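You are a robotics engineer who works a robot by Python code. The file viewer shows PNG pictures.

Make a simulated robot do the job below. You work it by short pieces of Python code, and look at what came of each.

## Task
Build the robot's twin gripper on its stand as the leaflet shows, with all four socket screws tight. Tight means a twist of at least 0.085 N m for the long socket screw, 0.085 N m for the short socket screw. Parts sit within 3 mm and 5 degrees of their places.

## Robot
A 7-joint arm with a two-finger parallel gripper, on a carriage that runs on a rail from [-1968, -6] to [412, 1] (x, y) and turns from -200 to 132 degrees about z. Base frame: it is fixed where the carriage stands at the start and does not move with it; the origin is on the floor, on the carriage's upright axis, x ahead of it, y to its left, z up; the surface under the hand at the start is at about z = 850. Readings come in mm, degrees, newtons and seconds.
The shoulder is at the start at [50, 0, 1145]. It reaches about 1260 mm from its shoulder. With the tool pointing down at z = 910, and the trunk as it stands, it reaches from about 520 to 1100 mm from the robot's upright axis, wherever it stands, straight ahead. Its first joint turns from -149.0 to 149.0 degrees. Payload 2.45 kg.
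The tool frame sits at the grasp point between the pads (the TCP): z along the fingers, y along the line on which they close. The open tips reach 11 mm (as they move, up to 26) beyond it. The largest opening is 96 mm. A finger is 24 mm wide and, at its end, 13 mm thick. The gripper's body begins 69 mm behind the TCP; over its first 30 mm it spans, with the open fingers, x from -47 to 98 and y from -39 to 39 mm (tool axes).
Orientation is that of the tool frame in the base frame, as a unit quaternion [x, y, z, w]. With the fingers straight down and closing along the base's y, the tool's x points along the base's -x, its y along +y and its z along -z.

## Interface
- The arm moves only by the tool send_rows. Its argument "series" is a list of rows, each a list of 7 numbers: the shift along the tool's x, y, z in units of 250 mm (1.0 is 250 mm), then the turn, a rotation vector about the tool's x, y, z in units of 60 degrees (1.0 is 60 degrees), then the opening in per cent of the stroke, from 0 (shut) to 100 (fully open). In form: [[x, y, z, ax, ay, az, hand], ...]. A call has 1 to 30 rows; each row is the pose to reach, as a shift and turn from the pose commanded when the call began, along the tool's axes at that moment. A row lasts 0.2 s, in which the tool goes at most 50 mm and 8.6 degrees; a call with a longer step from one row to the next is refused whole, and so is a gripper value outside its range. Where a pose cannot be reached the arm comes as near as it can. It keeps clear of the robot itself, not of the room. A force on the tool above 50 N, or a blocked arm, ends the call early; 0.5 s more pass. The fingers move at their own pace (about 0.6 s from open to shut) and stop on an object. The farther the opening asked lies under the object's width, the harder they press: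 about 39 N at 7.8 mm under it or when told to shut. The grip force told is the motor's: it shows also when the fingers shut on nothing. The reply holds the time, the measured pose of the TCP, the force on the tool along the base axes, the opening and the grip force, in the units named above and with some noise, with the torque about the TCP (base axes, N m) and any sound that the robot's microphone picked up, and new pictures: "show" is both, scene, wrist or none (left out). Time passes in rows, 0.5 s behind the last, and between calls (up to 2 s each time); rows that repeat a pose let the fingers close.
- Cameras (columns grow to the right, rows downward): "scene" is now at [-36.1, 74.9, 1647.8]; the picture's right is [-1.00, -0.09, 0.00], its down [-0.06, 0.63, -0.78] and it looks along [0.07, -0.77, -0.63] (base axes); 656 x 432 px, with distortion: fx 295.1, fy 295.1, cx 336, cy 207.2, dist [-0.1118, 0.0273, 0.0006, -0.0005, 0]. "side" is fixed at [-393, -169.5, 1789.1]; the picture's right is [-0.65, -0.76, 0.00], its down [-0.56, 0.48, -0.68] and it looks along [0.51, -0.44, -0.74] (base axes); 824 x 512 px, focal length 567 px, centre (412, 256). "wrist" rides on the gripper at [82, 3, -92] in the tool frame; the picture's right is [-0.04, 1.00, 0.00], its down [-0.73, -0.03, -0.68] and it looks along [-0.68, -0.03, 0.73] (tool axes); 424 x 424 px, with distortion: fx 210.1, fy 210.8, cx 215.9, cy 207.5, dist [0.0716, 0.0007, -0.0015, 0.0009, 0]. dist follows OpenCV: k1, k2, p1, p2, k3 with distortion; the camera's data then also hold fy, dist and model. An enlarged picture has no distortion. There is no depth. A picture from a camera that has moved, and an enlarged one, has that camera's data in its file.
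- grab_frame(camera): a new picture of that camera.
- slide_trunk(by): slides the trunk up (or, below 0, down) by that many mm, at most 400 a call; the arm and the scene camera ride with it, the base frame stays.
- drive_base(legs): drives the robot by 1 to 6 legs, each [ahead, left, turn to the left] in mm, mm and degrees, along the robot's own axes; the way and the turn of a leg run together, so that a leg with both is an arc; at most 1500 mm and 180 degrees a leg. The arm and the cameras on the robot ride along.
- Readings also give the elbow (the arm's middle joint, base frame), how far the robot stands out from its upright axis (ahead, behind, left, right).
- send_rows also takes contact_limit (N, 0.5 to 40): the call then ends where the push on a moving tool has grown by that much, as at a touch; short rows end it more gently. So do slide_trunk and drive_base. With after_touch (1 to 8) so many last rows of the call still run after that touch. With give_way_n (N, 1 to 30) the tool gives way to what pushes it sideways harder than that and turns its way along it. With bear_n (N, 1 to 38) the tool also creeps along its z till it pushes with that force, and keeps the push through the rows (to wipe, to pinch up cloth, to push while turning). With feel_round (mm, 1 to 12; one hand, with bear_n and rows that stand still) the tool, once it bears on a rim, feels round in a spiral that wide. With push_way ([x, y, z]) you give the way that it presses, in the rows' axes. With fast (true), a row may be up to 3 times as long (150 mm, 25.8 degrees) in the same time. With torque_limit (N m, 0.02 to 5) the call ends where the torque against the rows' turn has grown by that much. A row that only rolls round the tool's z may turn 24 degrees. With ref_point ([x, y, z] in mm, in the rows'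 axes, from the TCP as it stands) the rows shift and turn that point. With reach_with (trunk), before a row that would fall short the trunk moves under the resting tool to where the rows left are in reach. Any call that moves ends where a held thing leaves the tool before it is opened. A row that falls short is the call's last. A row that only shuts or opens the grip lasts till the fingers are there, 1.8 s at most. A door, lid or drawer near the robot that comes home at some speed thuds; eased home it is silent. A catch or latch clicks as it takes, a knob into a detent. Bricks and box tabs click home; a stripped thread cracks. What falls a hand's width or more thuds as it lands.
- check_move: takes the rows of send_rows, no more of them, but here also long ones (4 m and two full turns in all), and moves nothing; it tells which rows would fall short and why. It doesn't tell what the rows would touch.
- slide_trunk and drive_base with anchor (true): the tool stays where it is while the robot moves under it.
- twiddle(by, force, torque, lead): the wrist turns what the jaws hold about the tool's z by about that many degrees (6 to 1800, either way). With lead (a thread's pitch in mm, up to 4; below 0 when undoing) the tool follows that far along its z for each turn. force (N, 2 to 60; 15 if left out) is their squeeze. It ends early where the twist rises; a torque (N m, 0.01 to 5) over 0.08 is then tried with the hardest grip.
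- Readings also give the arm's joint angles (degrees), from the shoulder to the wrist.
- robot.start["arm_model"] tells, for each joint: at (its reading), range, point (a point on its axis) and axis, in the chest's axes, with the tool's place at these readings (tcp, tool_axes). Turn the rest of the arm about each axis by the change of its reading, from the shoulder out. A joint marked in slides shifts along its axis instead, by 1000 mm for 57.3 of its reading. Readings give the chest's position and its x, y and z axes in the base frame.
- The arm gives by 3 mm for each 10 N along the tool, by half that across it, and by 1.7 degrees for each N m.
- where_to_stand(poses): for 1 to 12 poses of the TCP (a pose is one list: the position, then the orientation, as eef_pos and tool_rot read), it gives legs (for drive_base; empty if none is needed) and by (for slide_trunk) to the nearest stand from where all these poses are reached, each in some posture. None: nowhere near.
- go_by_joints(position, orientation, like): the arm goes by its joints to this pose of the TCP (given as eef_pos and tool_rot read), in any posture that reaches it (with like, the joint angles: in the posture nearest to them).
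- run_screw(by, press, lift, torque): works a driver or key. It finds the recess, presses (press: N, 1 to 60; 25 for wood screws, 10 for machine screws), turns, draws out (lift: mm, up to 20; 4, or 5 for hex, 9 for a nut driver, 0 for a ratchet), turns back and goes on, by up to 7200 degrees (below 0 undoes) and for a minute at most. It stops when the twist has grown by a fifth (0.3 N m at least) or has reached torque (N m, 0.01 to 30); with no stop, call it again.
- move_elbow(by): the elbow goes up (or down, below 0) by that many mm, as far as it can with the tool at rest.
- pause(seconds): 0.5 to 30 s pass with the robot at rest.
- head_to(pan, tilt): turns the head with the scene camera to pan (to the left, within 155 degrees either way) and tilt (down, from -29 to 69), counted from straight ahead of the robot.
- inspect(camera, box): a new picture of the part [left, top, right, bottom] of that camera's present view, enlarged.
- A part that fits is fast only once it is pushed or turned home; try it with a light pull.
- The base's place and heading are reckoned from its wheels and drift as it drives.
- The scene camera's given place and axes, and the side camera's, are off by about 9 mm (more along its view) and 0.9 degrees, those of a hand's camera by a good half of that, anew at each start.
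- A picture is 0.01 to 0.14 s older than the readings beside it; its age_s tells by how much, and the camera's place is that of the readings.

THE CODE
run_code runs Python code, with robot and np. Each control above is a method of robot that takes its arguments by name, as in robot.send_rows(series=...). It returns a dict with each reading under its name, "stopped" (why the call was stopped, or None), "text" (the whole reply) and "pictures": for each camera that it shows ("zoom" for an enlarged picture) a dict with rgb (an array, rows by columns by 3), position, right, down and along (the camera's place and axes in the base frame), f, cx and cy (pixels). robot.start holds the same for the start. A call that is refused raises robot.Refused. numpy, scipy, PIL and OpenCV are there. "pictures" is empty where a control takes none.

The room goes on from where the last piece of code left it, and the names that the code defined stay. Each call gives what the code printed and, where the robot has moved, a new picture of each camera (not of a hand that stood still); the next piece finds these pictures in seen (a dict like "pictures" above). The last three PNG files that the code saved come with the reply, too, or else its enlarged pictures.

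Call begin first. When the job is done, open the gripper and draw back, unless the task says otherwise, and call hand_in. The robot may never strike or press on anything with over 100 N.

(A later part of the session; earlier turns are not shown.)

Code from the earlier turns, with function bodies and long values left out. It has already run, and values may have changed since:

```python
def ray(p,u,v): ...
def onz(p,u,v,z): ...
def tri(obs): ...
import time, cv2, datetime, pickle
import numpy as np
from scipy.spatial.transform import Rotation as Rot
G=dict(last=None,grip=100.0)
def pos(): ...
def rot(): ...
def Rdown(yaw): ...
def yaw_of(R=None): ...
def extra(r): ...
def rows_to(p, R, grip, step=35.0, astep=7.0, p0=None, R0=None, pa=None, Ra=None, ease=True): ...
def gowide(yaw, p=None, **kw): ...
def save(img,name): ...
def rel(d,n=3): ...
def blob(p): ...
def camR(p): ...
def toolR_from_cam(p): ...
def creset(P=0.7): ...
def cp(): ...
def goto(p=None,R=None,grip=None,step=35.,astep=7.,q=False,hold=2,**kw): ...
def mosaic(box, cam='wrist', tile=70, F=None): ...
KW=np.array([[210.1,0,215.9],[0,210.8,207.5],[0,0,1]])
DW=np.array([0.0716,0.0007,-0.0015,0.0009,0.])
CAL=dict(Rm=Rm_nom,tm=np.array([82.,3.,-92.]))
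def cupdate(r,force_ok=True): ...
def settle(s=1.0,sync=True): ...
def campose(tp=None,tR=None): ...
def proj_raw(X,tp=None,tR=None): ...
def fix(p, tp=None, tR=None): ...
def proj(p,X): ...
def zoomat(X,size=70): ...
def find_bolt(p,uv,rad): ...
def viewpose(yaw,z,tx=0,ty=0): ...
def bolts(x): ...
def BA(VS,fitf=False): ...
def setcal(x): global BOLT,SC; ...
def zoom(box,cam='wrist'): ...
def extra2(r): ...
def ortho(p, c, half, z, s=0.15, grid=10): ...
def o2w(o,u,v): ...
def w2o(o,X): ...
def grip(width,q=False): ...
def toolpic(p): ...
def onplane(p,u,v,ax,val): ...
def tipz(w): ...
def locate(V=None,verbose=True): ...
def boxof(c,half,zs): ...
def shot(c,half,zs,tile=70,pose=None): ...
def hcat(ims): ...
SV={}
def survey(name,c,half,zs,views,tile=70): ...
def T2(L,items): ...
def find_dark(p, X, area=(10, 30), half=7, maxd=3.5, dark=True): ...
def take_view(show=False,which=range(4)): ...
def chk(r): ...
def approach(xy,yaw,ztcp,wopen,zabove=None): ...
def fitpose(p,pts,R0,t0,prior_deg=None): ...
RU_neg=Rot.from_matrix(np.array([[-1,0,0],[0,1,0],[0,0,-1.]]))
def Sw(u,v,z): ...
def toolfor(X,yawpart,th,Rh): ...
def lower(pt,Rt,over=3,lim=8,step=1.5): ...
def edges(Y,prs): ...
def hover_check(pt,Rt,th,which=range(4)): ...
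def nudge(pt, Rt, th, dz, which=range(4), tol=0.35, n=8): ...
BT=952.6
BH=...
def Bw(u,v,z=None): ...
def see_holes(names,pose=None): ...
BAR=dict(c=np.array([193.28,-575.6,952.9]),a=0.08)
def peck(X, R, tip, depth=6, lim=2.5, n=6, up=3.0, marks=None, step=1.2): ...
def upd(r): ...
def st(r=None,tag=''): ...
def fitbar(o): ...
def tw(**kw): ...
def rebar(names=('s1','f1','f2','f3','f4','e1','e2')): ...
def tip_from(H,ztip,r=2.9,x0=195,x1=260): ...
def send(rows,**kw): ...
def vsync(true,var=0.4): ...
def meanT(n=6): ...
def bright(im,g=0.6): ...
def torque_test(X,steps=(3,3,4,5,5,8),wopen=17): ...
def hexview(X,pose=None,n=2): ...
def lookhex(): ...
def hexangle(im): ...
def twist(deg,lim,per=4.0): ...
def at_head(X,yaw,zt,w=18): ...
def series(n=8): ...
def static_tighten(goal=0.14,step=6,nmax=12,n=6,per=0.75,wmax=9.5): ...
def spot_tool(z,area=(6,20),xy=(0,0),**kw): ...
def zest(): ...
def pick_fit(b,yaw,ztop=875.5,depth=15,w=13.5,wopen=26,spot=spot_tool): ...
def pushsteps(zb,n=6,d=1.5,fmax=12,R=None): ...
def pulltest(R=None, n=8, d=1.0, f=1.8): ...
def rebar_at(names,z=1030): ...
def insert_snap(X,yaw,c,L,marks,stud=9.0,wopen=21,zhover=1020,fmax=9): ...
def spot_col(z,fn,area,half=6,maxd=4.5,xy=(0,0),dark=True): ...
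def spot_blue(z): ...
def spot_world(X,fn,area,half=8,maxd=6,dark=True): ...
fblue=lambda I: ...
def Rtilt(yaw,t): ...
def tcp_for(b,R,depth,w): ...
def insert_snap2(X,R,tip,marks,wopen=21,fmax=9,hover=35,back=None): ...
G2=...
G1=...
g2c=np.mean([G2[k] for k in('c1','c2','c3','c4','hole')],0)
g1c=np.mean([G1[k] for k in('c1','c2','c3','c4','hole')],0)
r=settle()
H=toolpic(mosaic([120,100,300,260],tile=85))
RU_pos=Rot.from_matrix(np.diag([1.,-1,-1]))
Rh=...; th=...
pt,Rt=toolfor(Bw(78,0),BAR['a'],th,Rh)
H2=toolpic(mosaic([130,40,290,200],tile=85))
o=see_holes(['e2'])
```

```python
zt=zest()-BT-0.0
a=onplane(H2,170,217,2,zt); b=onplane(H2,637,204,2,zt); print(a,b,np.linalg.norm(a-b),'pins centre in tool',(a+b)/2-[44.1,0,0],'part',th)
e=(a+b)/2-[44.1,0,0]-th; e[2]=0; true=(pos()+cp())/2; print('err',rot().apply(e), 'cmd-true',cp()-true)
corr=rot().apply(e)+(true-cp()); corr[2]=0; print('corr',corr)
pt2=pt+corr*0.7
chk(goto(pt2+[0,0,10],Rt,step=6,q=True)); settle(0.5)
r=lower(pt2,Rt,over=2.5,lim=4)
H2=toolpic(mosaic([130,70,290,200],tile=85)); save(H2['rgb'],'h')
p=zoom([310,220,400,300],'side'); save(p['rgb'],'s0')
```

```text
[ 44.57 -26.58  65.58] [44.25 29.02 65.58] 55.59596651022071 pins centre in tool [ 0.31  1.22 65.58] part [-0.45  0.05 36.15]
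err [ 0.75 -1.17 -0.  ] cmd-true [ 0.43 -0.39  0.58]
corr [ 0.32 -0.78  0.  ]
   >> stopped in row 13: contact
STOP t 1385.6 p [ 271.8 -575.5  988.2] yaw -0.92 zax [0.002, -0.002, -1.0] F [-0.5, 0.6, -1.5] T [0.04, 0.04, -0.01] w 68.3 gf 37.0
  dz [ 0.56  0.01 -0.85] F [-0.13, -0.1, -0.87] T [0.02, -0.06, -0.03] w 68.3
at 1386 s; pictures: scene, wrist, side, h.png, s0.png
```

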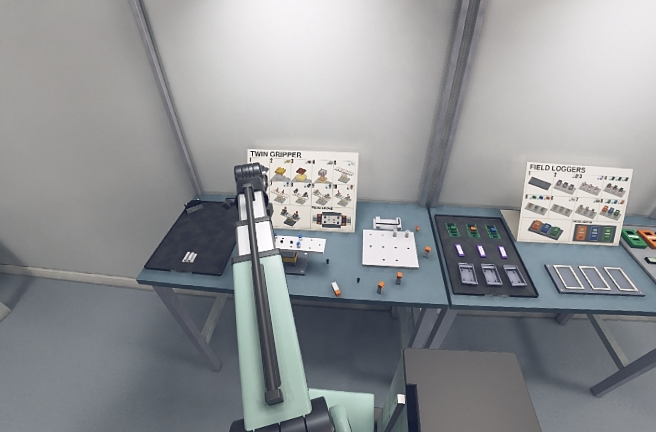

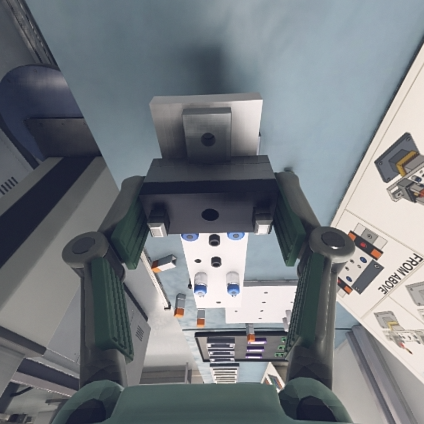

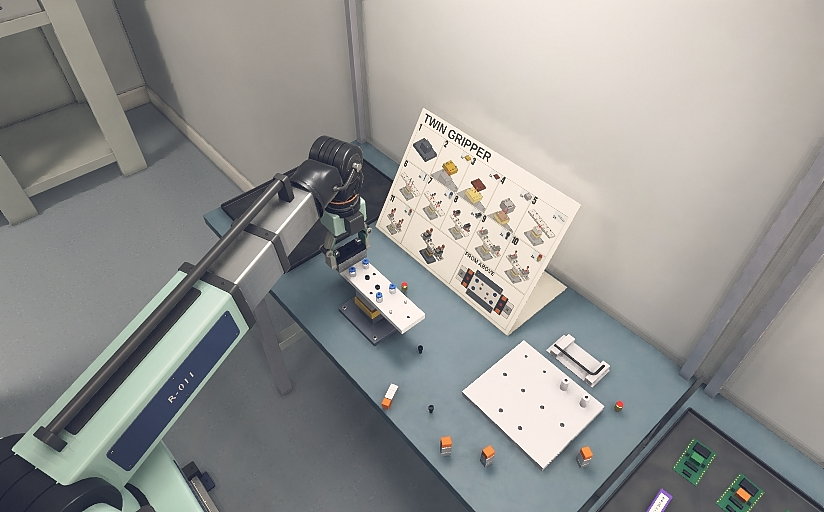

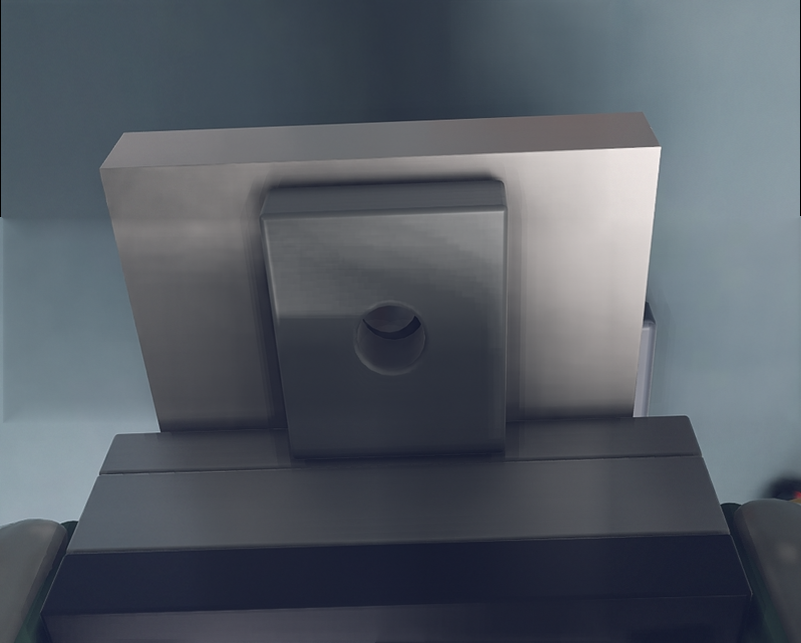

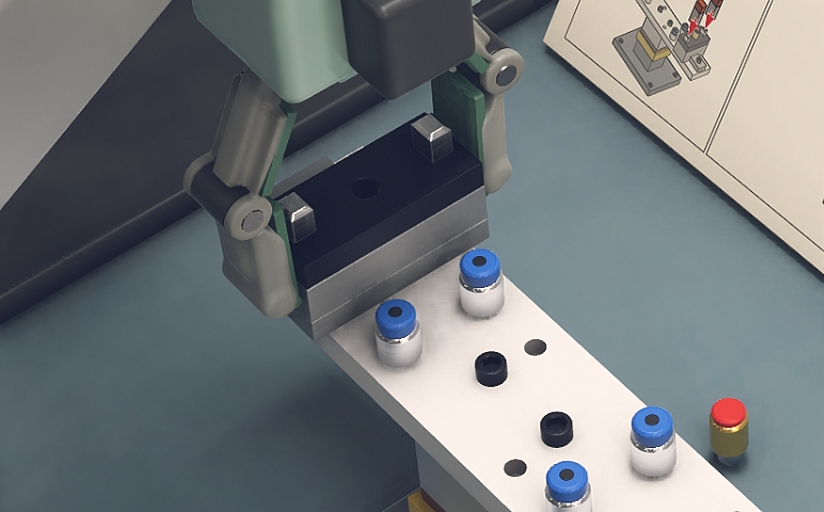

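```python
r=goto(cp()-[0,0,1.0],step=0.5,hold=3); print(r['mean force'])
grip(80); G['F0']=np.zeros(3); chk(goto(cp()+[0,0,65],step=15,q=True))
chk(goto([450,-650,1050],70,q=True,hold=0)); chk(goto([g1c[0]-15,g1c[1]+15,985],129.2,grip=79/.96,q=True)); settle(0.6)
chk(goto([g1c[0],g1c[1],950],129.2,step=8,contact_limit=5)); settle(0.6)
r=chk(goto([g1c[0],g1c[1],853.5+17+tipz(68)],129.2,step=6,contact_limit=4)); print(r['joint angles'])
```

```text
t 1387.7 p [ 271.9 -575.5  988.2] yaw -0.92 zax [0.002, -0.002, -1.0] F [-0.5, 0.6, 0.6] T [0.03, -0.08, 0.01] w 68.3 gf 37.8
[-0.16, 0.4, -0.17]
grip t 1389.2 p [ 270.5 -576.4  988.2] yaw -0.92 zax [0.002, -0.002, -1.0] F [-0.2, -0.7, 0.1] T [0.0, 0.0, -0.02] w 79.5 gf 0.1
!! off target [-1.5  1.7  3.3]
 t 1400.1 p [ 665.3 -821.4  946.6] yaw 129.33 zax [-0.002, 0.001, -1.0] F [0.3, -0.3, 0.0] T [0.02, 0.01, 0.01] w 79.5 gf 0.1
!! off target [-0.63 -1.74  3.4 ]
 t 1403.9 p [ 665.  -822.5  891.3] yaw 129.33 zax [-0.001, -0.002, -1.0] F [0.3, 0.3, -0.1] T [0.03, -0.02, 0.0] w 79.5 gf 0.1
[53.2, 87.9, 16.3, 16.3, 0.0, -87.9, -2.5]
at 1404 s; pictures: scene, wrist, side
```

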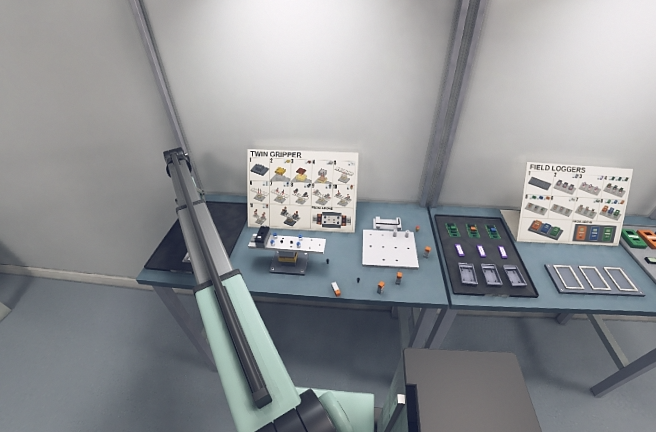

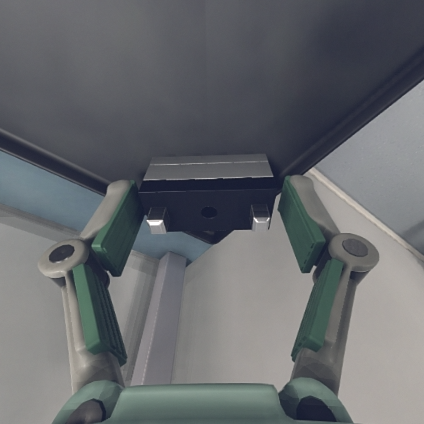

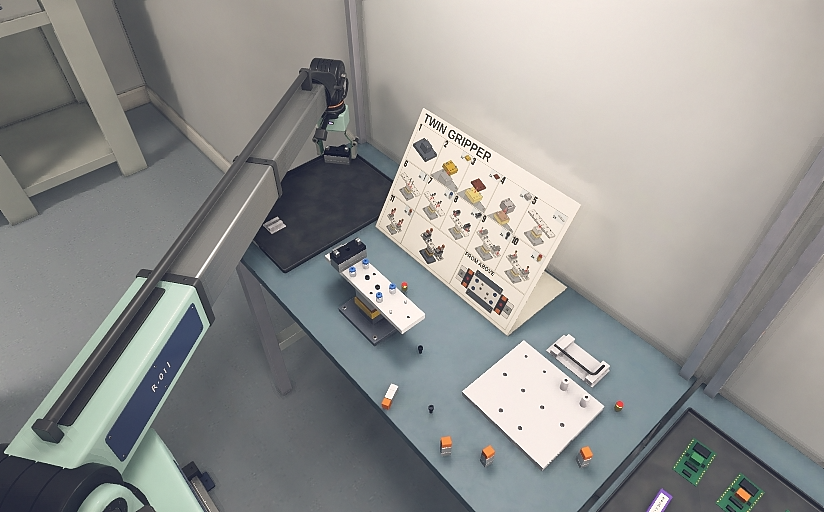

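```python
grip(70,q=True); r=grip(58)
chk(goto(cp()+[0,0,15],step=4,contact_limit=8)); chk(goto(cp()+[-30,40,100],step=20)); 
chk(goto([420,-600,1065],100,q=True)); r=settle(); print(r['mean force']); G['F0']=np.array([0,0,-1.95])
H=toolpic(mosaic([120,130,300,260],tile=85)); save(H['rgb'],'h')
rebar_at(('e1',),z=1070) if False else None
```

```text
grip t 1406.5 p [ 665.  -822.5  891.4] yaw 129.33 zax [-0.001, -0.002, -1.0] F [-1.1, 0.0, 1.7] T [-0.02, -0.03, -0.03] w 68.0 gf 38.8
 t 1408.3 p [ 664.9 -822.4  905.4] yaw 129.33 zax [-0.002, 0.001, -1.0] F [-0.9, 0.1, -1.7] T [-0.02, -0.02, -0.02] w 68.0 gf 38.5
 t 1410.4 p [ 634.5 -782.8 1005.5] yaw 129.33 zax [-0.001, -0.002, -1.0] F [-0.3, 0.0, -1.9] T [0.02, 0.01, -0.03] w 68.0 gf 38.8
  (cmd/meas differ [-0.8 -2.1 -4.5] )
!! off target [0.8 2.1 4.5]
[-0.08, -0.03, -1.77]
at 1414 s; pictures: scene, wrist, side, h.png
```

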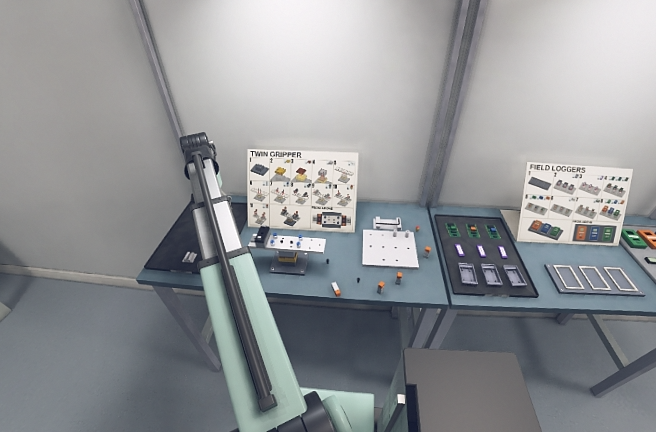

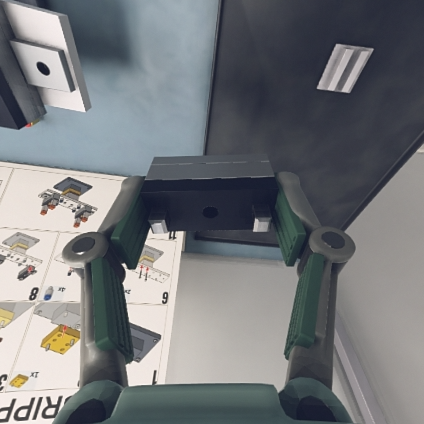

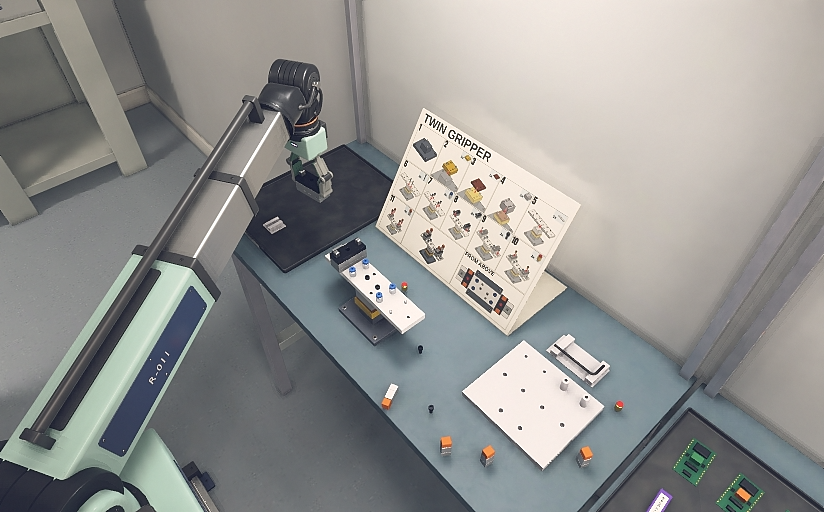

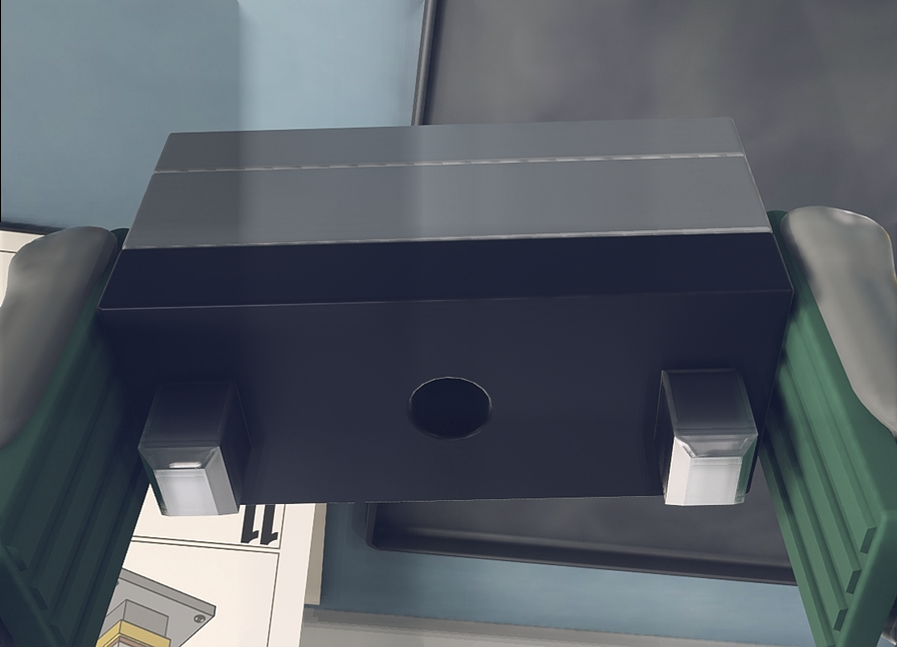

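```python
th,Rh=fitpose(H,[((0,0,34),(450,408)),((-15,-34,34),(97,310)),((-15,34,34),(794,289)),((-15,-34,0),(169,132)),((-15,34,0),(734,115))],RU_neg,[0,0,37],prior_deg=0.1)
FZ=BT+0.3+17.6
def see_holes(names,pose=None):
    out={}
    for n in names:
        isf=n[0]=='f'
        X=Bw(*BH[n],FZ if isf else None); p=zoomat(X)
        if p is None: continue
        q=fix(p,*(pose or (None,None)))
        if isf:
            g=fblue(q['rgb'].astype(float)).clip(0,255).astype(np.uint8); f=find_dark(dict(q,rgb=np.dstack([g]*3)),X,(6,20),half=7,maxd=4)
        else: f=find_dark(q,X,(22,72),half=9,maxd=5)
        if f is not None:
            Y=f[0].copy(); Y[2]=BAR['c'][2]; out[n]=(Y,f[1],q)
    return out
chk(goto([300,-560,1075],90,q=True,hold=0))
chk(goto([150,-600,1075],90,q=True)); settle()
pose=locate(take_view(False,[0,1])); vsync(pose[0]); o=see_holes(('e1','f1','f2','f3','f4','h1'),pose)
for n,(X,a,q) in o.items(): print(n,X-Bw(*BH[n]))
c,a=fitbar(o); BAR['c'][:2]=c; BAR['a']=a
pt,Rt=toolfor(Bw(-78,0),BAR['a']+180,th,Rh); print(pt,yaw_of(Rt))
chk(goto(pt+[0,0,70],Rt,q=True)); chk(goto(pt+[0,0,25],Rt,step=10)); settle()
o=see_holes(('f1','f3','h1'))
for n,(X,a,q) in o.items(): print(n,X-Bw(*BH[n]))
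```

```text
fit t [-1.24  0.08 38.64] drot [-0.04  0.04 -0.26] rms 0.88 max 1.8
!! off target [ 1.8 -0.3 -3.9]
  (cmd/meas differ [ 0.3 -0.4  4.9] )
!! off target [-0.3  0.4 -4.9]
locate n 2 cost 6.4 p [ 149.76 -600.55 1078.93] p-cmd [-0.54 -0.15 -0.97] p-meas [-0.54 -0.15 -0.87] dR [-0.    0.03  0.04]
e1 [-0.05  0.07  0.  ]
f1 [ 0.16 -0.22  0.  ]
f2 [ 1.09 -0.32  0.  ]
f3 [ 0.08 -0.62  0.  ]
f4 [ 1.03 -0.67  0.  ]
h1 [0.2  0.03 0.  ]
bar c [ 193.06 -574.65] ang -0.65 scale 1.0087
[ 116.34 -573.73  991.54] -0.909992991811653
 t 1424.4 p [ 115.4 -572.2 1015. ] yaw -0.80 zax [0.0, -0.0, -1.0] F [0.6, -0.6, -1.8] T [0.01, 0.03, -0.01] w 68.0 gf 38.8
f1 [-1.19 -0.18  0.  ]
f3 [-1.11 -0.62  0.  ]
h1 [-0.59 -0.39  0.  ]
at 1425 s; pictures: scene, wrist, side, 1788_zoom.png, 1789_zoom.png, 1790_zoom.png
```

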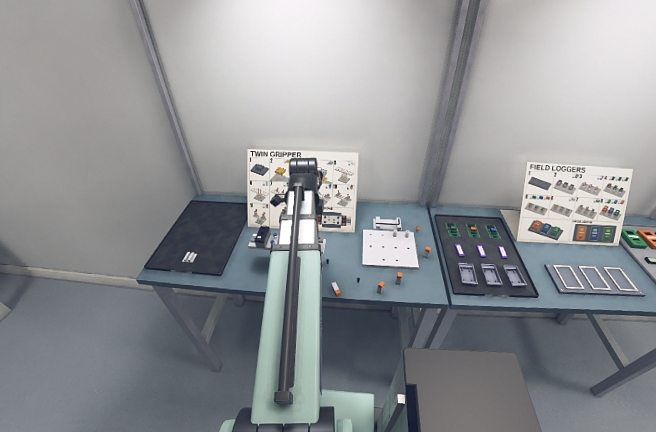

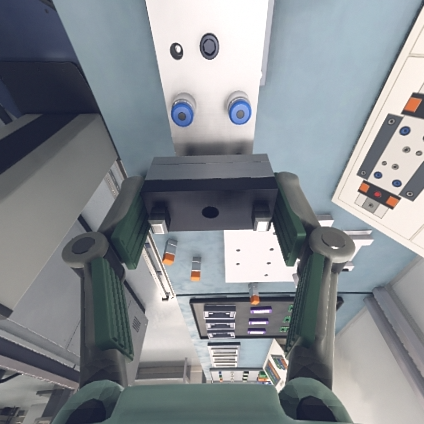

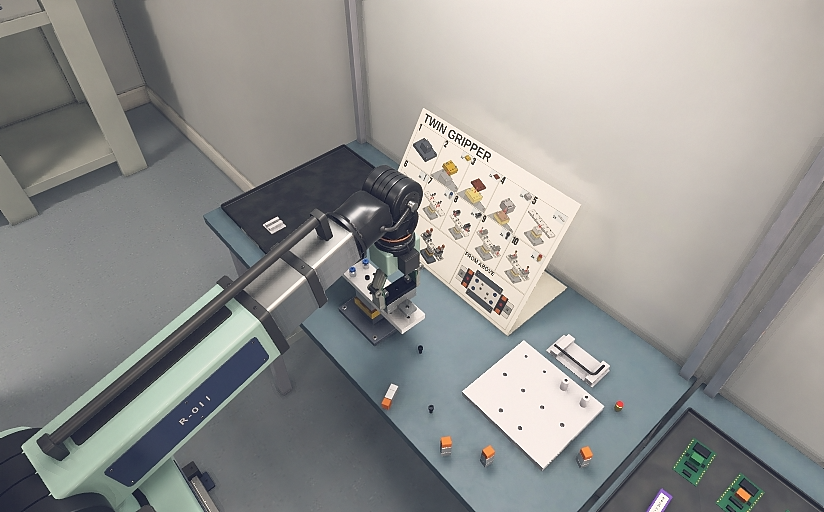

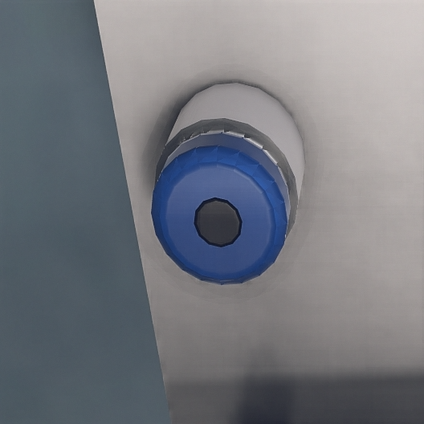

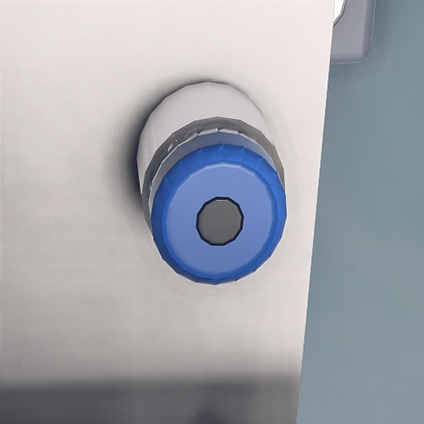

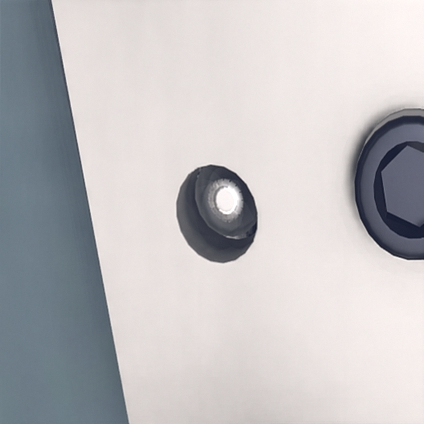

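```python
def cupdate(r,force_ok=True):
    m=np.array(r['eef_pos'])
    F=np.array(r.get('mean force',r['wrist_force']))-G.get('F0',np.zeros(3))
    if np.linalg.norm(m-G['lastmeas'])>0.25 and np.linalg.norm(F)<2.5 and 'mean force' in r:
        e=m-G['Cp']
        if np.linalg.norm(e)>3.0:
            r=upd(robot.pause(seconds=1.5)); m=np.array(r['eef_pos']); e2=m-G['Cp']
            if np.linalg.norm(e2)>3.0: print('  (cmd/meas differ',e,e2,')'); G['P']+=1.0
            e=e2
        k=G['P']/(G['P']+0.7); G['Cp']=G['Cp']+k*e; G['P']*=1-k
        G['lastmeas']=m
FZ=972.6; BAR['c'][:2]=[192.7,-574.2]; BAR['a']=-0.55
pt,Rt=toolfor(Bw(-78,0),BAR['a']+180,th,Rh)
def marksync(names):
    o=see_holes(names); d=np.mean([v[0]-Bw(*BH[n_]) for n_,v in o.items()],0); q=list(o.values())[0][2]; true=q['tpe']-d
    print('  marks',{n:(v[0]-Bw(*BH[n]))[:2] for n,v in o.items()},'true-cmd',(true-cp())[:2]); true[2]=q['tpe'][2]; vsync(true,0.45); return true
G['P']+=0.3
marksync(('f1','f3'))
chk(goto(pt+[0,0,10],Rt,step=6,q=True)); settle(0.6); t_=marksync(('f1','f3')); print(t_-pt)
r=lower(pt,Rt,over=2.5,lim=4)
p=zoom([360,260,450,340],'side'); save(p['rgb'],'s0')
```

```text
marks {'f1': array([-0.05, -0.92]), 'f3': array([-0.02, -0.79])} true-cmd [-0.37  1.49]
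  marks {'f1': array([-0.23,  0.2 ]), 'f3': array([-0.2 ,  0.51])} true-cmd [-0.07 -0.27]
[-0.27 -0.22  8.68]
   >> stopped in row 11: contact
STOP t 1430.3 p [ 115.9 -573.5  991.1] yaw -0.80 zax [-0.002, 0.0, -1.0] F [0.1, -0.1, -2.2] T [-0.02, -0.02, -0.02] w 68.0 gf 38.5
  dz [ 0.12 -0.18 -0.24] F [0.04, 0.0, -1.93] T [-0.03, 0.01, 0.03] w 68.0
at 1431 s; pictures: scene, wrist, side, s0.png
```

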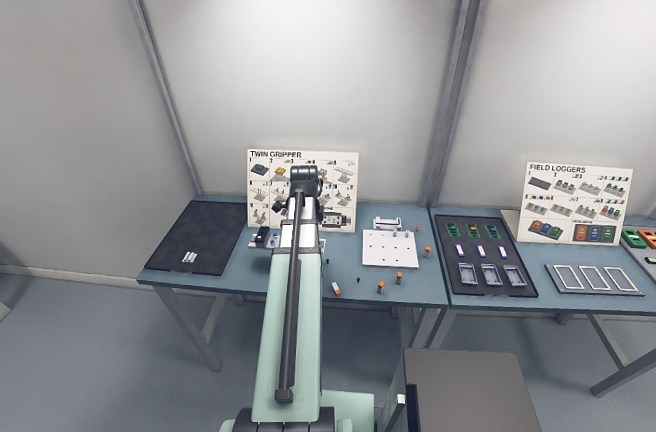

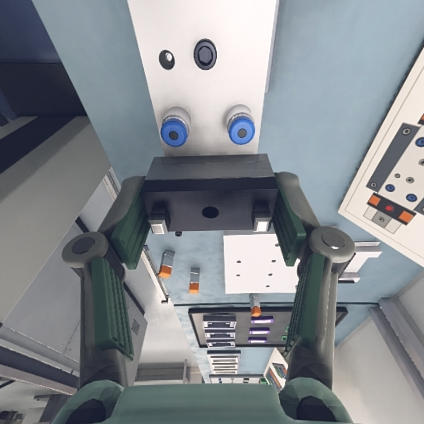

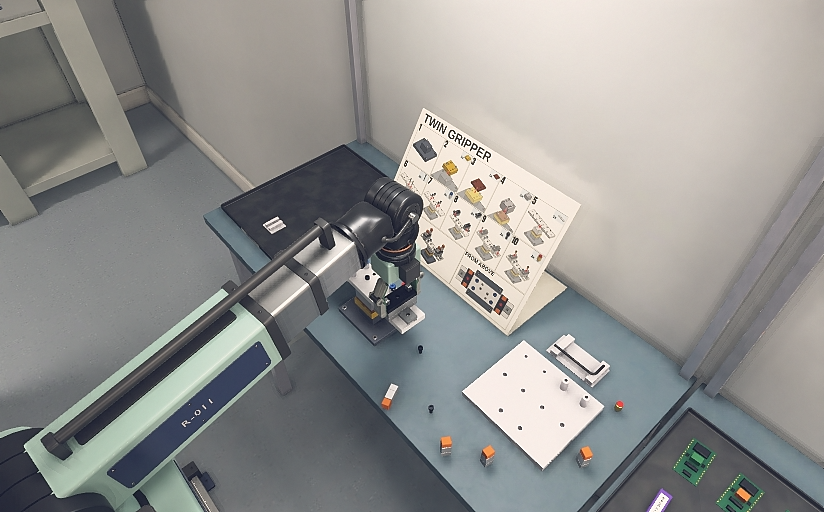

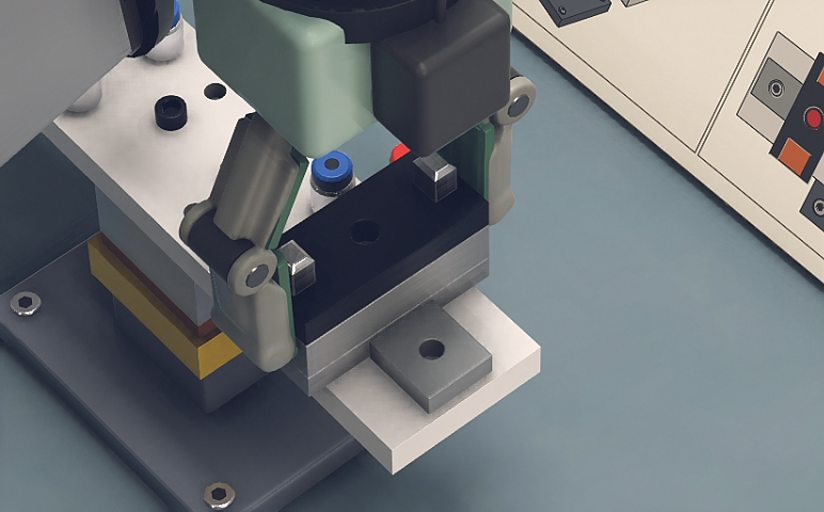

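```python
r=goto(cp()-[0,0,1.0],step=0.5,hold=3); print(r['mean force'])
grip(80); G['F0']=np.zeros(3); chk(goto(cp()+[0,0,60],step=15,q=True))
TABZ=BT+0.3+8
ims=[];TAB={}
for u in (107,-107):
    X=Bw(u,0,TABZ); yaw=0 if u>0 else 180
    if u<0: chk(goto([193,-575,1060],90,q=True,hold=0))
    chk(goto([X[0]-np.sign(u)*55,X[1],1045],yaw,grip=40/.96,q=True)); settle()
    q=fix(zoomat(X)); o=ortho(q,X,14,TABZ,0.06); ims.append(bright(o['rgb'],0.75)); TAB[u]=q
save(np.hstack(ims),'s0')
```

```text
t 1432.5 p [ 115.4 -573.7  990.9] yaw -0.80 zax [0.002, 0.002, -1.0] F [1.5, 0.9, 2.2] T [0.06, -0.04, -0.04] w 68.0 gf 38.6
[0.97, 0.29, 2.22]
grip t 1434.4 p [ 115.5 -573.7  991. ] yaw -0.69 zax [-0.004, -0.002, -1.0] F [-0.6, -0.1, 0.4] T [0.01, 0.01, 0.02] w 79.5 gf 0.0
  (cmd/meas differ [ 2.2  -0.57 -2.7 ] [ 2.4  -0.57 -2.7 ] )
!! off target [-2.4   0.57  2.7 ]
at 1448 s; pictures: scene, wrist, side, s0.png
```

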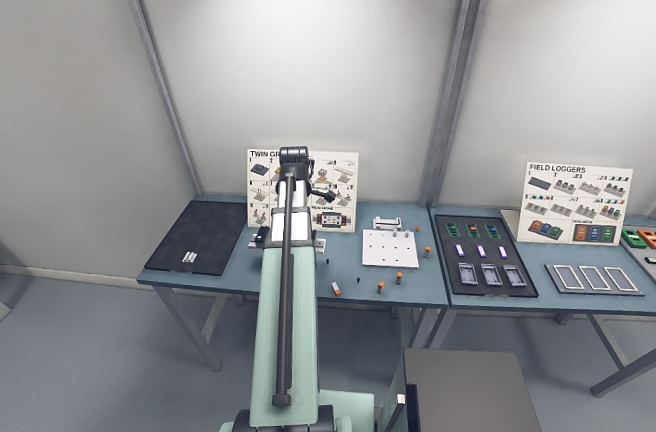

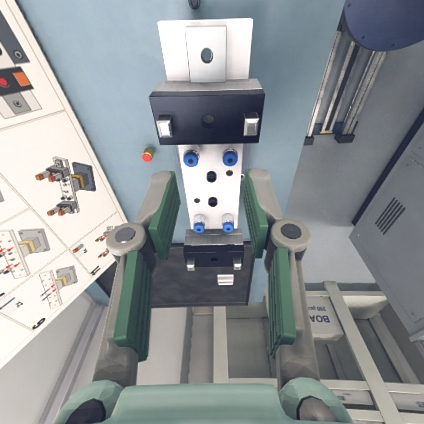

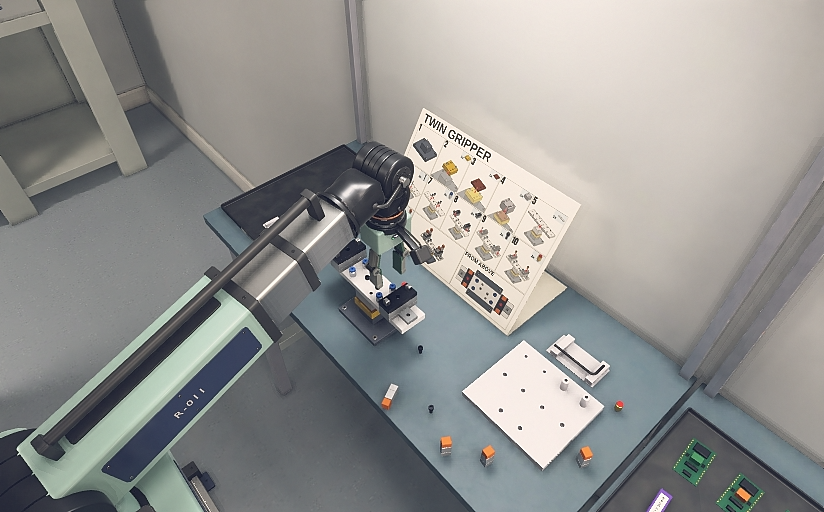

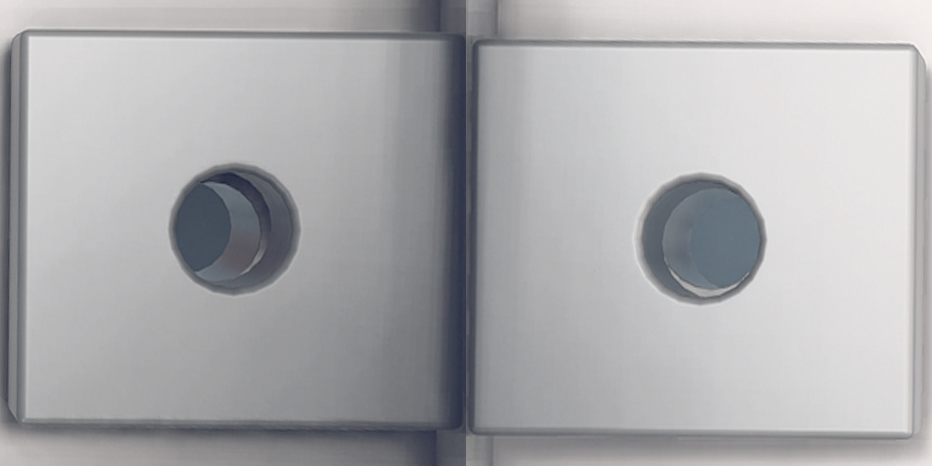

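```python
chk(goto([20,-560,1050],135,q=True,hold=0))
L=[];LF=[]
for p_ in ([-90,-520,950],[0,-520,985]):
    chk(goto([p_[0],p_[1],1030],90,grip=60/.96,q=True)); chk(goto(p_,90,q=True)); settle()
    L.append(fix(zoomat([-44,-513,860]))); LF.append(shot([20,-472],32,(849,866),tile=85))
    if p_[0]<-50: chk(goto([p_[0],p_[1],1000],90,q=True))
SV['ss2']=L; SV['lying']=LF
save(np.hstack([bright(p['rgb'],0.7) for p in L]),'s0'); save(LF[0]['rgb'],'s1'); save(LF[1]['rgb'],'s2')
```

```text
at 1461 s; pictures: scene, wrist, side, s0.png, s1.png, s2.png
```

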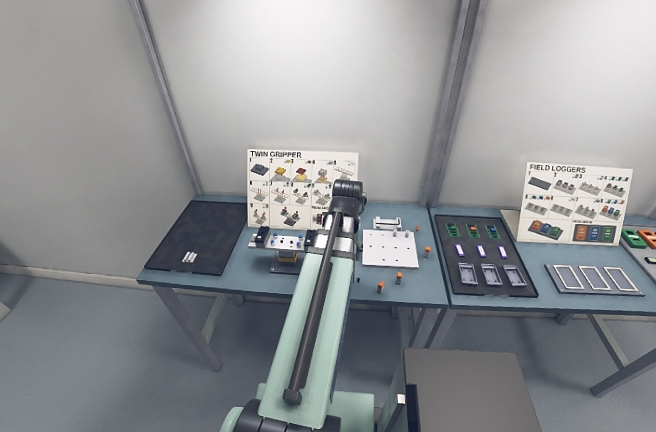

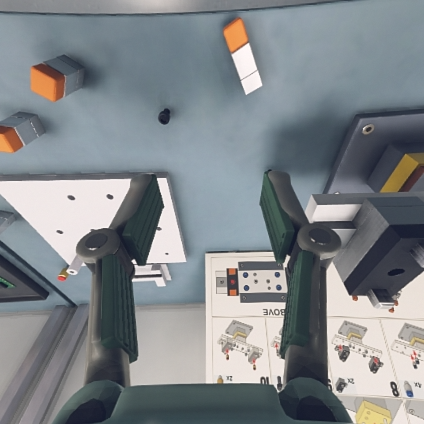

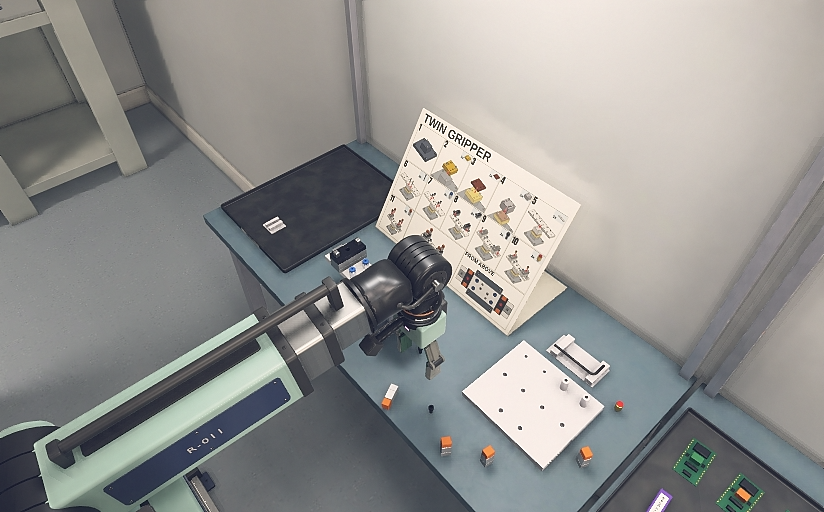

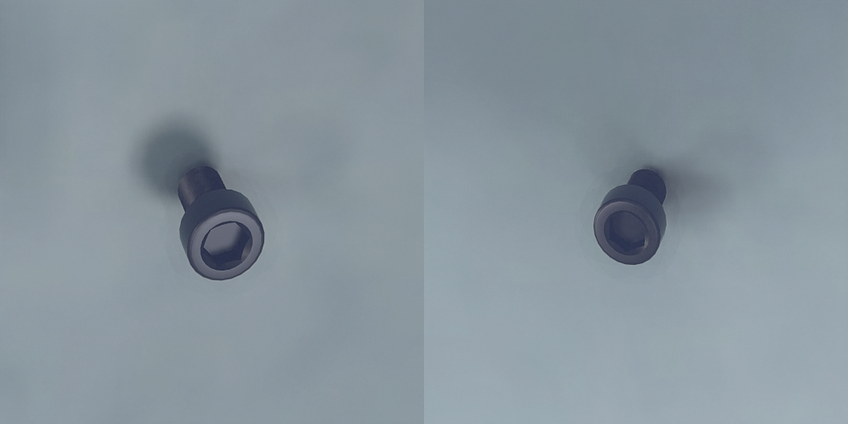

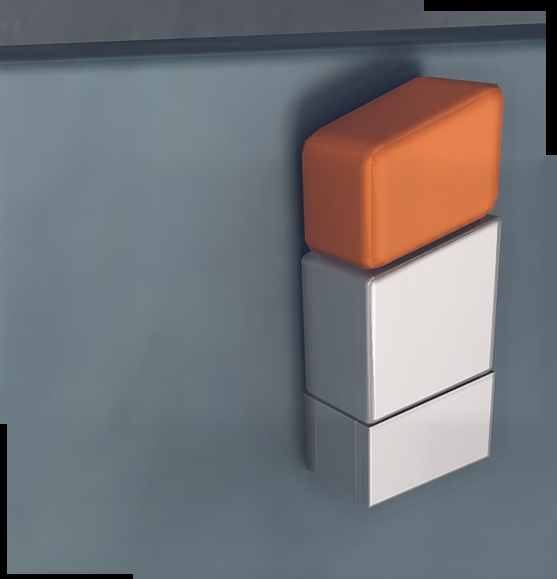

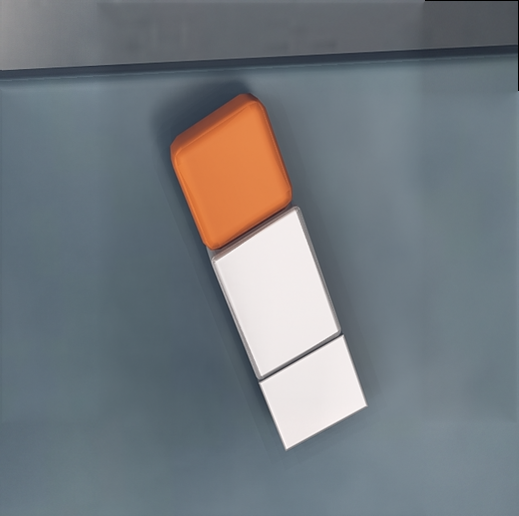

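```python
S2=T2(SV['ss2'],[('top',(226,244),(627-424,231)),('foot',(199,187),(648-424,186))])
LY=T2(SV['lying'],[('a',(370,507),(286,450)),('b',(490,457),(367,406)),('c',(370,426),(259,381)),('d',(494,372),(344,335)),('e',(372,279),(214,257)),('f',(498,218),(298,207)),('g',(374,155),(173,160)),('h',(499,92),(260,103))])
edges(LY,[('a','b'),('c','d'),('a','c'),('a','e'),('a','g'),('b','h')])
s=S2['top']; SZ=s[2]
R90=Rdown(90); T=np.array([s[0],s[1]+5,SZ-5.0+tipz(10)])
chk(goto([T[0],T[1],960],90,grip=20/.96,q=True)); chk(goto(T+[0,0,14],90,step=10,q=True)); settle(0.6)
H=toolpic(zoom([175,140,245,210])); save(bright(H['rgb'],0.7),'h')
```

```text
top [ -43.8  -513.13  869.72] err 0.26
foot [ -43.77 -513.21  851.29] err 0.39
a [  27.87 -497.61  866.44] err 0.26
b [  40.51 -491.46  866.69] err 0.29
c [  22.94 -487.35  866.37] err 0.27
d [  35.95 -481.53  865.94] err 0.26
e [  15.52 -470.91  865.91] err 0.37
f [  27.72 -465.29  865.39] err 0.31
g [   9.5  -459.01  866.55] err 0.13
h [  21.68 -453.61  864.86] err 0.43
a b 14.06 25.93
c d 14.25 24.12
a c 11.38 115.66
a e 29.42 114.83
a g 42.75 115.46
b h 42.31 116.45
at 1465 s; pictures: scene, wrist, side, h.png
```

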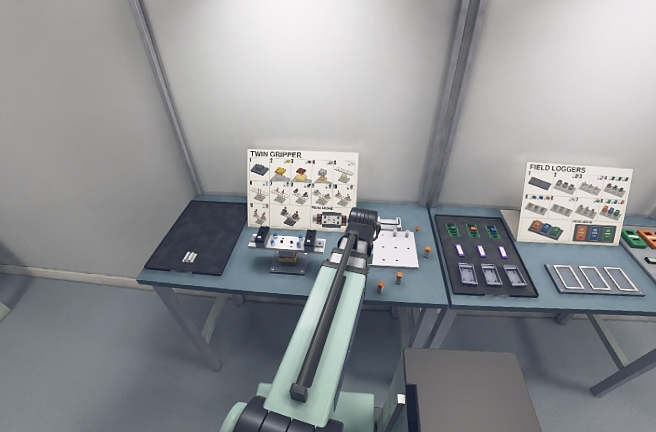

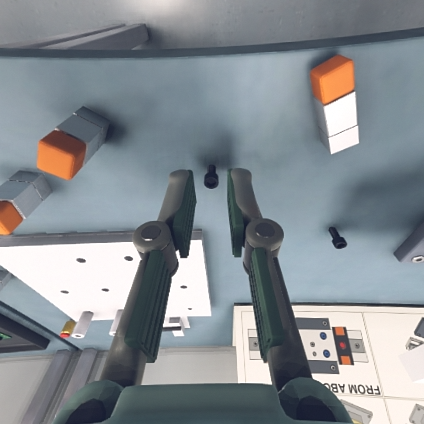

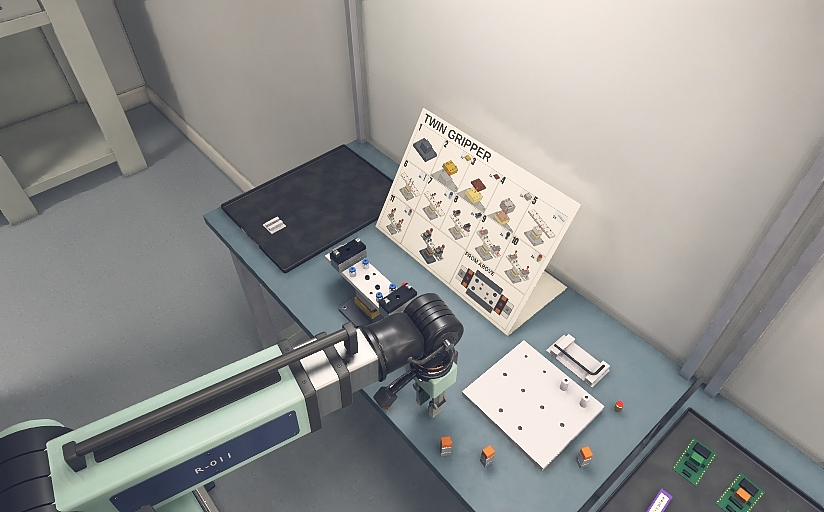

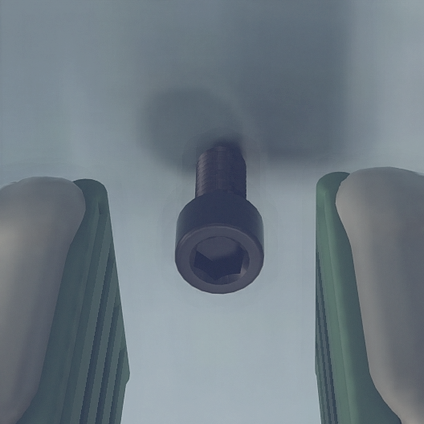

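```python
for ztop in (867,868,869,870):
    zt=zest()-ztop; c=onplane(H,219,258,2,zt); print(ztop,c,'dia %.2f'%(onplane(H,263.5,254,2,zt+0.5)[1]-onplane(H,175,254,2,zt+0.5)[1]),'length',onplane(H,221,146,0,c[0]+2.8)[2]-zt+0.3,'world',(pos()+cp())/2+rot().apply(c))
```

```text
867 [-5.99 -0.25 37.58] dia 9.76 length 18.88534673896739 world [ -43.72 -514.97  866.99]
868 [-5.26 -0.2  36.58] dia 9.67 length 18.68187990061303 world [ -43.67 -514.23  867.99]
869 [-4.52 -0.15 35.58] dia 9.59 length 18.478413062258642 world [ -43.63 -513.5   868.99]
870 [-3.79 -0.11 34.58] dia 9.50 length 18.274946223904255 world [ -43.58 -512.77  869.99]
at 1465 s; pictures: none, as the robot has not moved
```

```python
SZ=867.3
def head_circle(H,z,xy,rng=3.0):
    # centre of a 10 mm screw head's top face, by edge fit on the far half of its outline and the recess rim
    o=ortho(H,np.r_[xy,z],11,z,0.06); g=cv2.GaussianBlur(o['rgb'].astype(np.float32).mean(2),(0,0),1.2)
    gx=cv2.Sobel(g,cv2.CV_32F,1,0);gy=cv2.Sobel(g,cv2.CV_32F,0,1); n=g.shape[0]
    dc=(np.r_[xy]-H['position'][:2]); dc/=np.linalg.norm(dc); a0=np.arctan2(dc[1],-dc[0])
    A=a0+np.radians(np.linspace(-85,85,60)); best=(-1e9,)
    k=int(rng/0.06); du,dv=np.meshgrid(np.arange(-k,k+1),np.arange(-k,k+1))
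    for rad in (4.85,5.0,5.15):
        sc=np.zeros(du.shape)
        for a in A:
            u=np.round(n/2+du+rad/0.06*np.cos(a)).astype(int); v=np.round(n/2+dv+rad/0.06*np.sin(a)).astype(int)
            sc+=np.sqrt(np.clip(gx[v,u]*np.cos(a)+gy[v,u]*np.sin(a),0,None))
        i=np.unravel_index(sc.argmax(),sc.shape)
        if sc[i]>best[0]: best=(sc[i],n/2+du[i],n/2+dv[i],rad)
    im=bright(o['rgb'],0.6).astype(np.uint8).copy(); cv2.circle(im,(int(best[1]),int(best[2])),int(best[3]/0.06),(255,0,0),1); G['dbg']=im
    return o2w(o,best[1],best[2])
def head_tool(z,xy):
    X=np.r_[xy,z]; Y=CAL['Rm'].inv().apply(X-CAL['tm']); uv=cv2.projectPoints(Y[None],np.zeros(3),np.zeros(3),KW,DW)[0][0,0]
    H=toolpic(zoom([uv[0]-35,uv[1]-35,uv[0]+35,uv[1]+35])); G['H']=H
    return head_circle(H,z,np.array(xy,float))
T=np.array([-43.7,-514.7+5,SZ-5.2+tipz(10)])
chk(goto(T,90,step=3,contact_limit=3)); settle(0.6)
for k in range(4):
    c=head_tool(zest()-SZ,(-5,0)); print(c)
    if abs(c[1])<0.5: break
    chk(goto(cp()+rot().apply([0,c[1]*0.6,0])+[0,0.5*(-1)**k,0],90,step=2,q=True)); settle(0.5)
d0=G['dbg']; zt=c[2]
grip(13,q=True); grip(0)
chk(goto(cp()+[0,0,15],90,step=4,q=True)); settle(0.5)
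H=toolpic(zoom([175,150,245,220])); save(np.hstack([bright(H['rgb'],0.7),cv2.resize(d0,(424,424))]),'h')
```

```text
t 1467.1 p [ -44.1 -507.6  889. ] yaw 89.92 zax [0.001, 0.001, -1.0] F [0.3, 0.0, -0.1] T [-0.02, 0.02, 0.0] w 19.8 gf 0.1
[-6.36 -0.14 21.19]
grip t 1470.5 p [ -44.1 -507.6  889.1] yaw 89.92 zax [0.001, 0.001, -1.0] F [-0.3, -0.5, 0.2] T [0.03, 0.03, -0.02] w 9.6 gf 39.2
at 1473 s; pictures: scene, wrist, side, h.png
```

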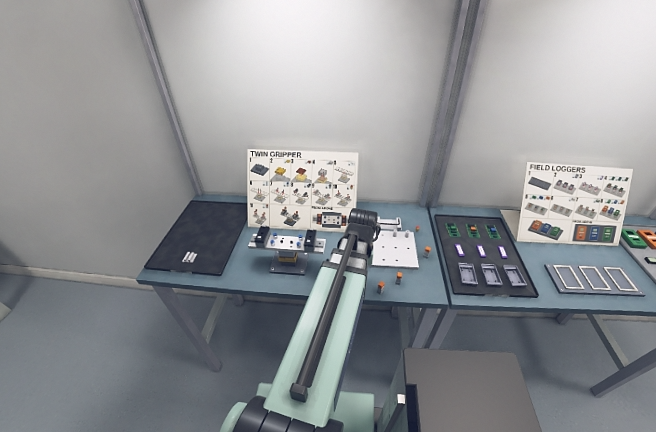

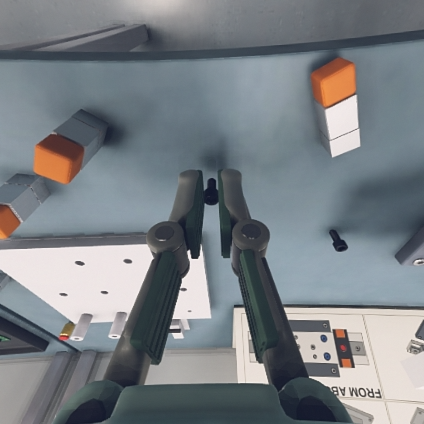

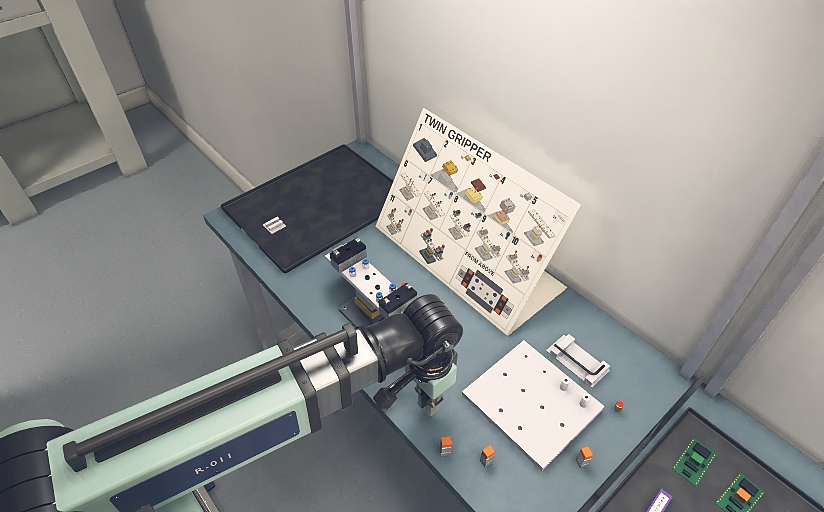

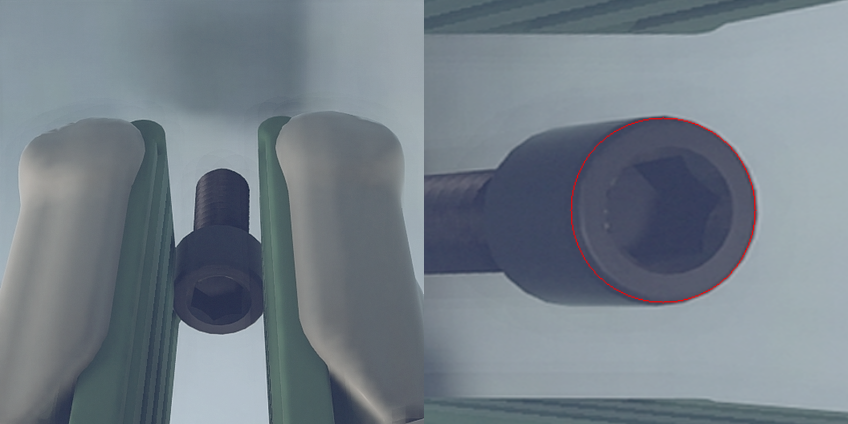

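```python
hd=onplane(H,218,298,2,zt); ne=onplane(H,223,169,2,zt+18.3); print(hd,ne)
tip=np.array([(hd[0]+ne[0]-2.75)/2,ne[1],zt+18.5]); print(tip)
def see_hole(X,area=(25,62),maxd=4):
    q=fix(zoomat(X)); G['H']=q; f=find_dark(q,np.array(X,float),area,half=8,maxd=maxd); return None if f is None else f[0]
def aim_hole(X,R,tip,h=16,n=3):
    # hover n times and find where the hole is, in terms of the commanded pose
    R=R if isinstance(R,Rot) else Rdown(R); X=np.array(X,float); est=[]
    for k in range(n):
        chk(goto(X-R.apply(tip)+[0,0,h+2*(n-1-k)],R,step=6,q=True)); settle(0.6)
        Y=see_hole(X)
        if Y is None: print('  hole not seen'); continue
        est.append(Y); X=np.mean(est,0); print('  hole at',Y)
    return X
chk(goto([-40,-520,1050],90,q=True)); chk(goto([193,-560,1065],45,q=True,hold=0))
X=Bw(107,0,TABZ); chk(goto(X-Rdown(0).apply(tip)+[0,0,50],0,q=True)); settle()
X=aim_hole(X,0,tip); save(G['H']['rgb'],'h')
```

```text
[-6.35 -0.14 21.19] [-3.45  0.28 39.49]
[-6.28  0.28 39.69]
  hole at [ 299.59 -576.05  960.9 ]
  hole at [ 299.73 -576.09  960.9 ]
  hole at [ 299.76 -575.99  960.9 ]
at 1486 s; pictures: scene, wrist, side, h.png
```

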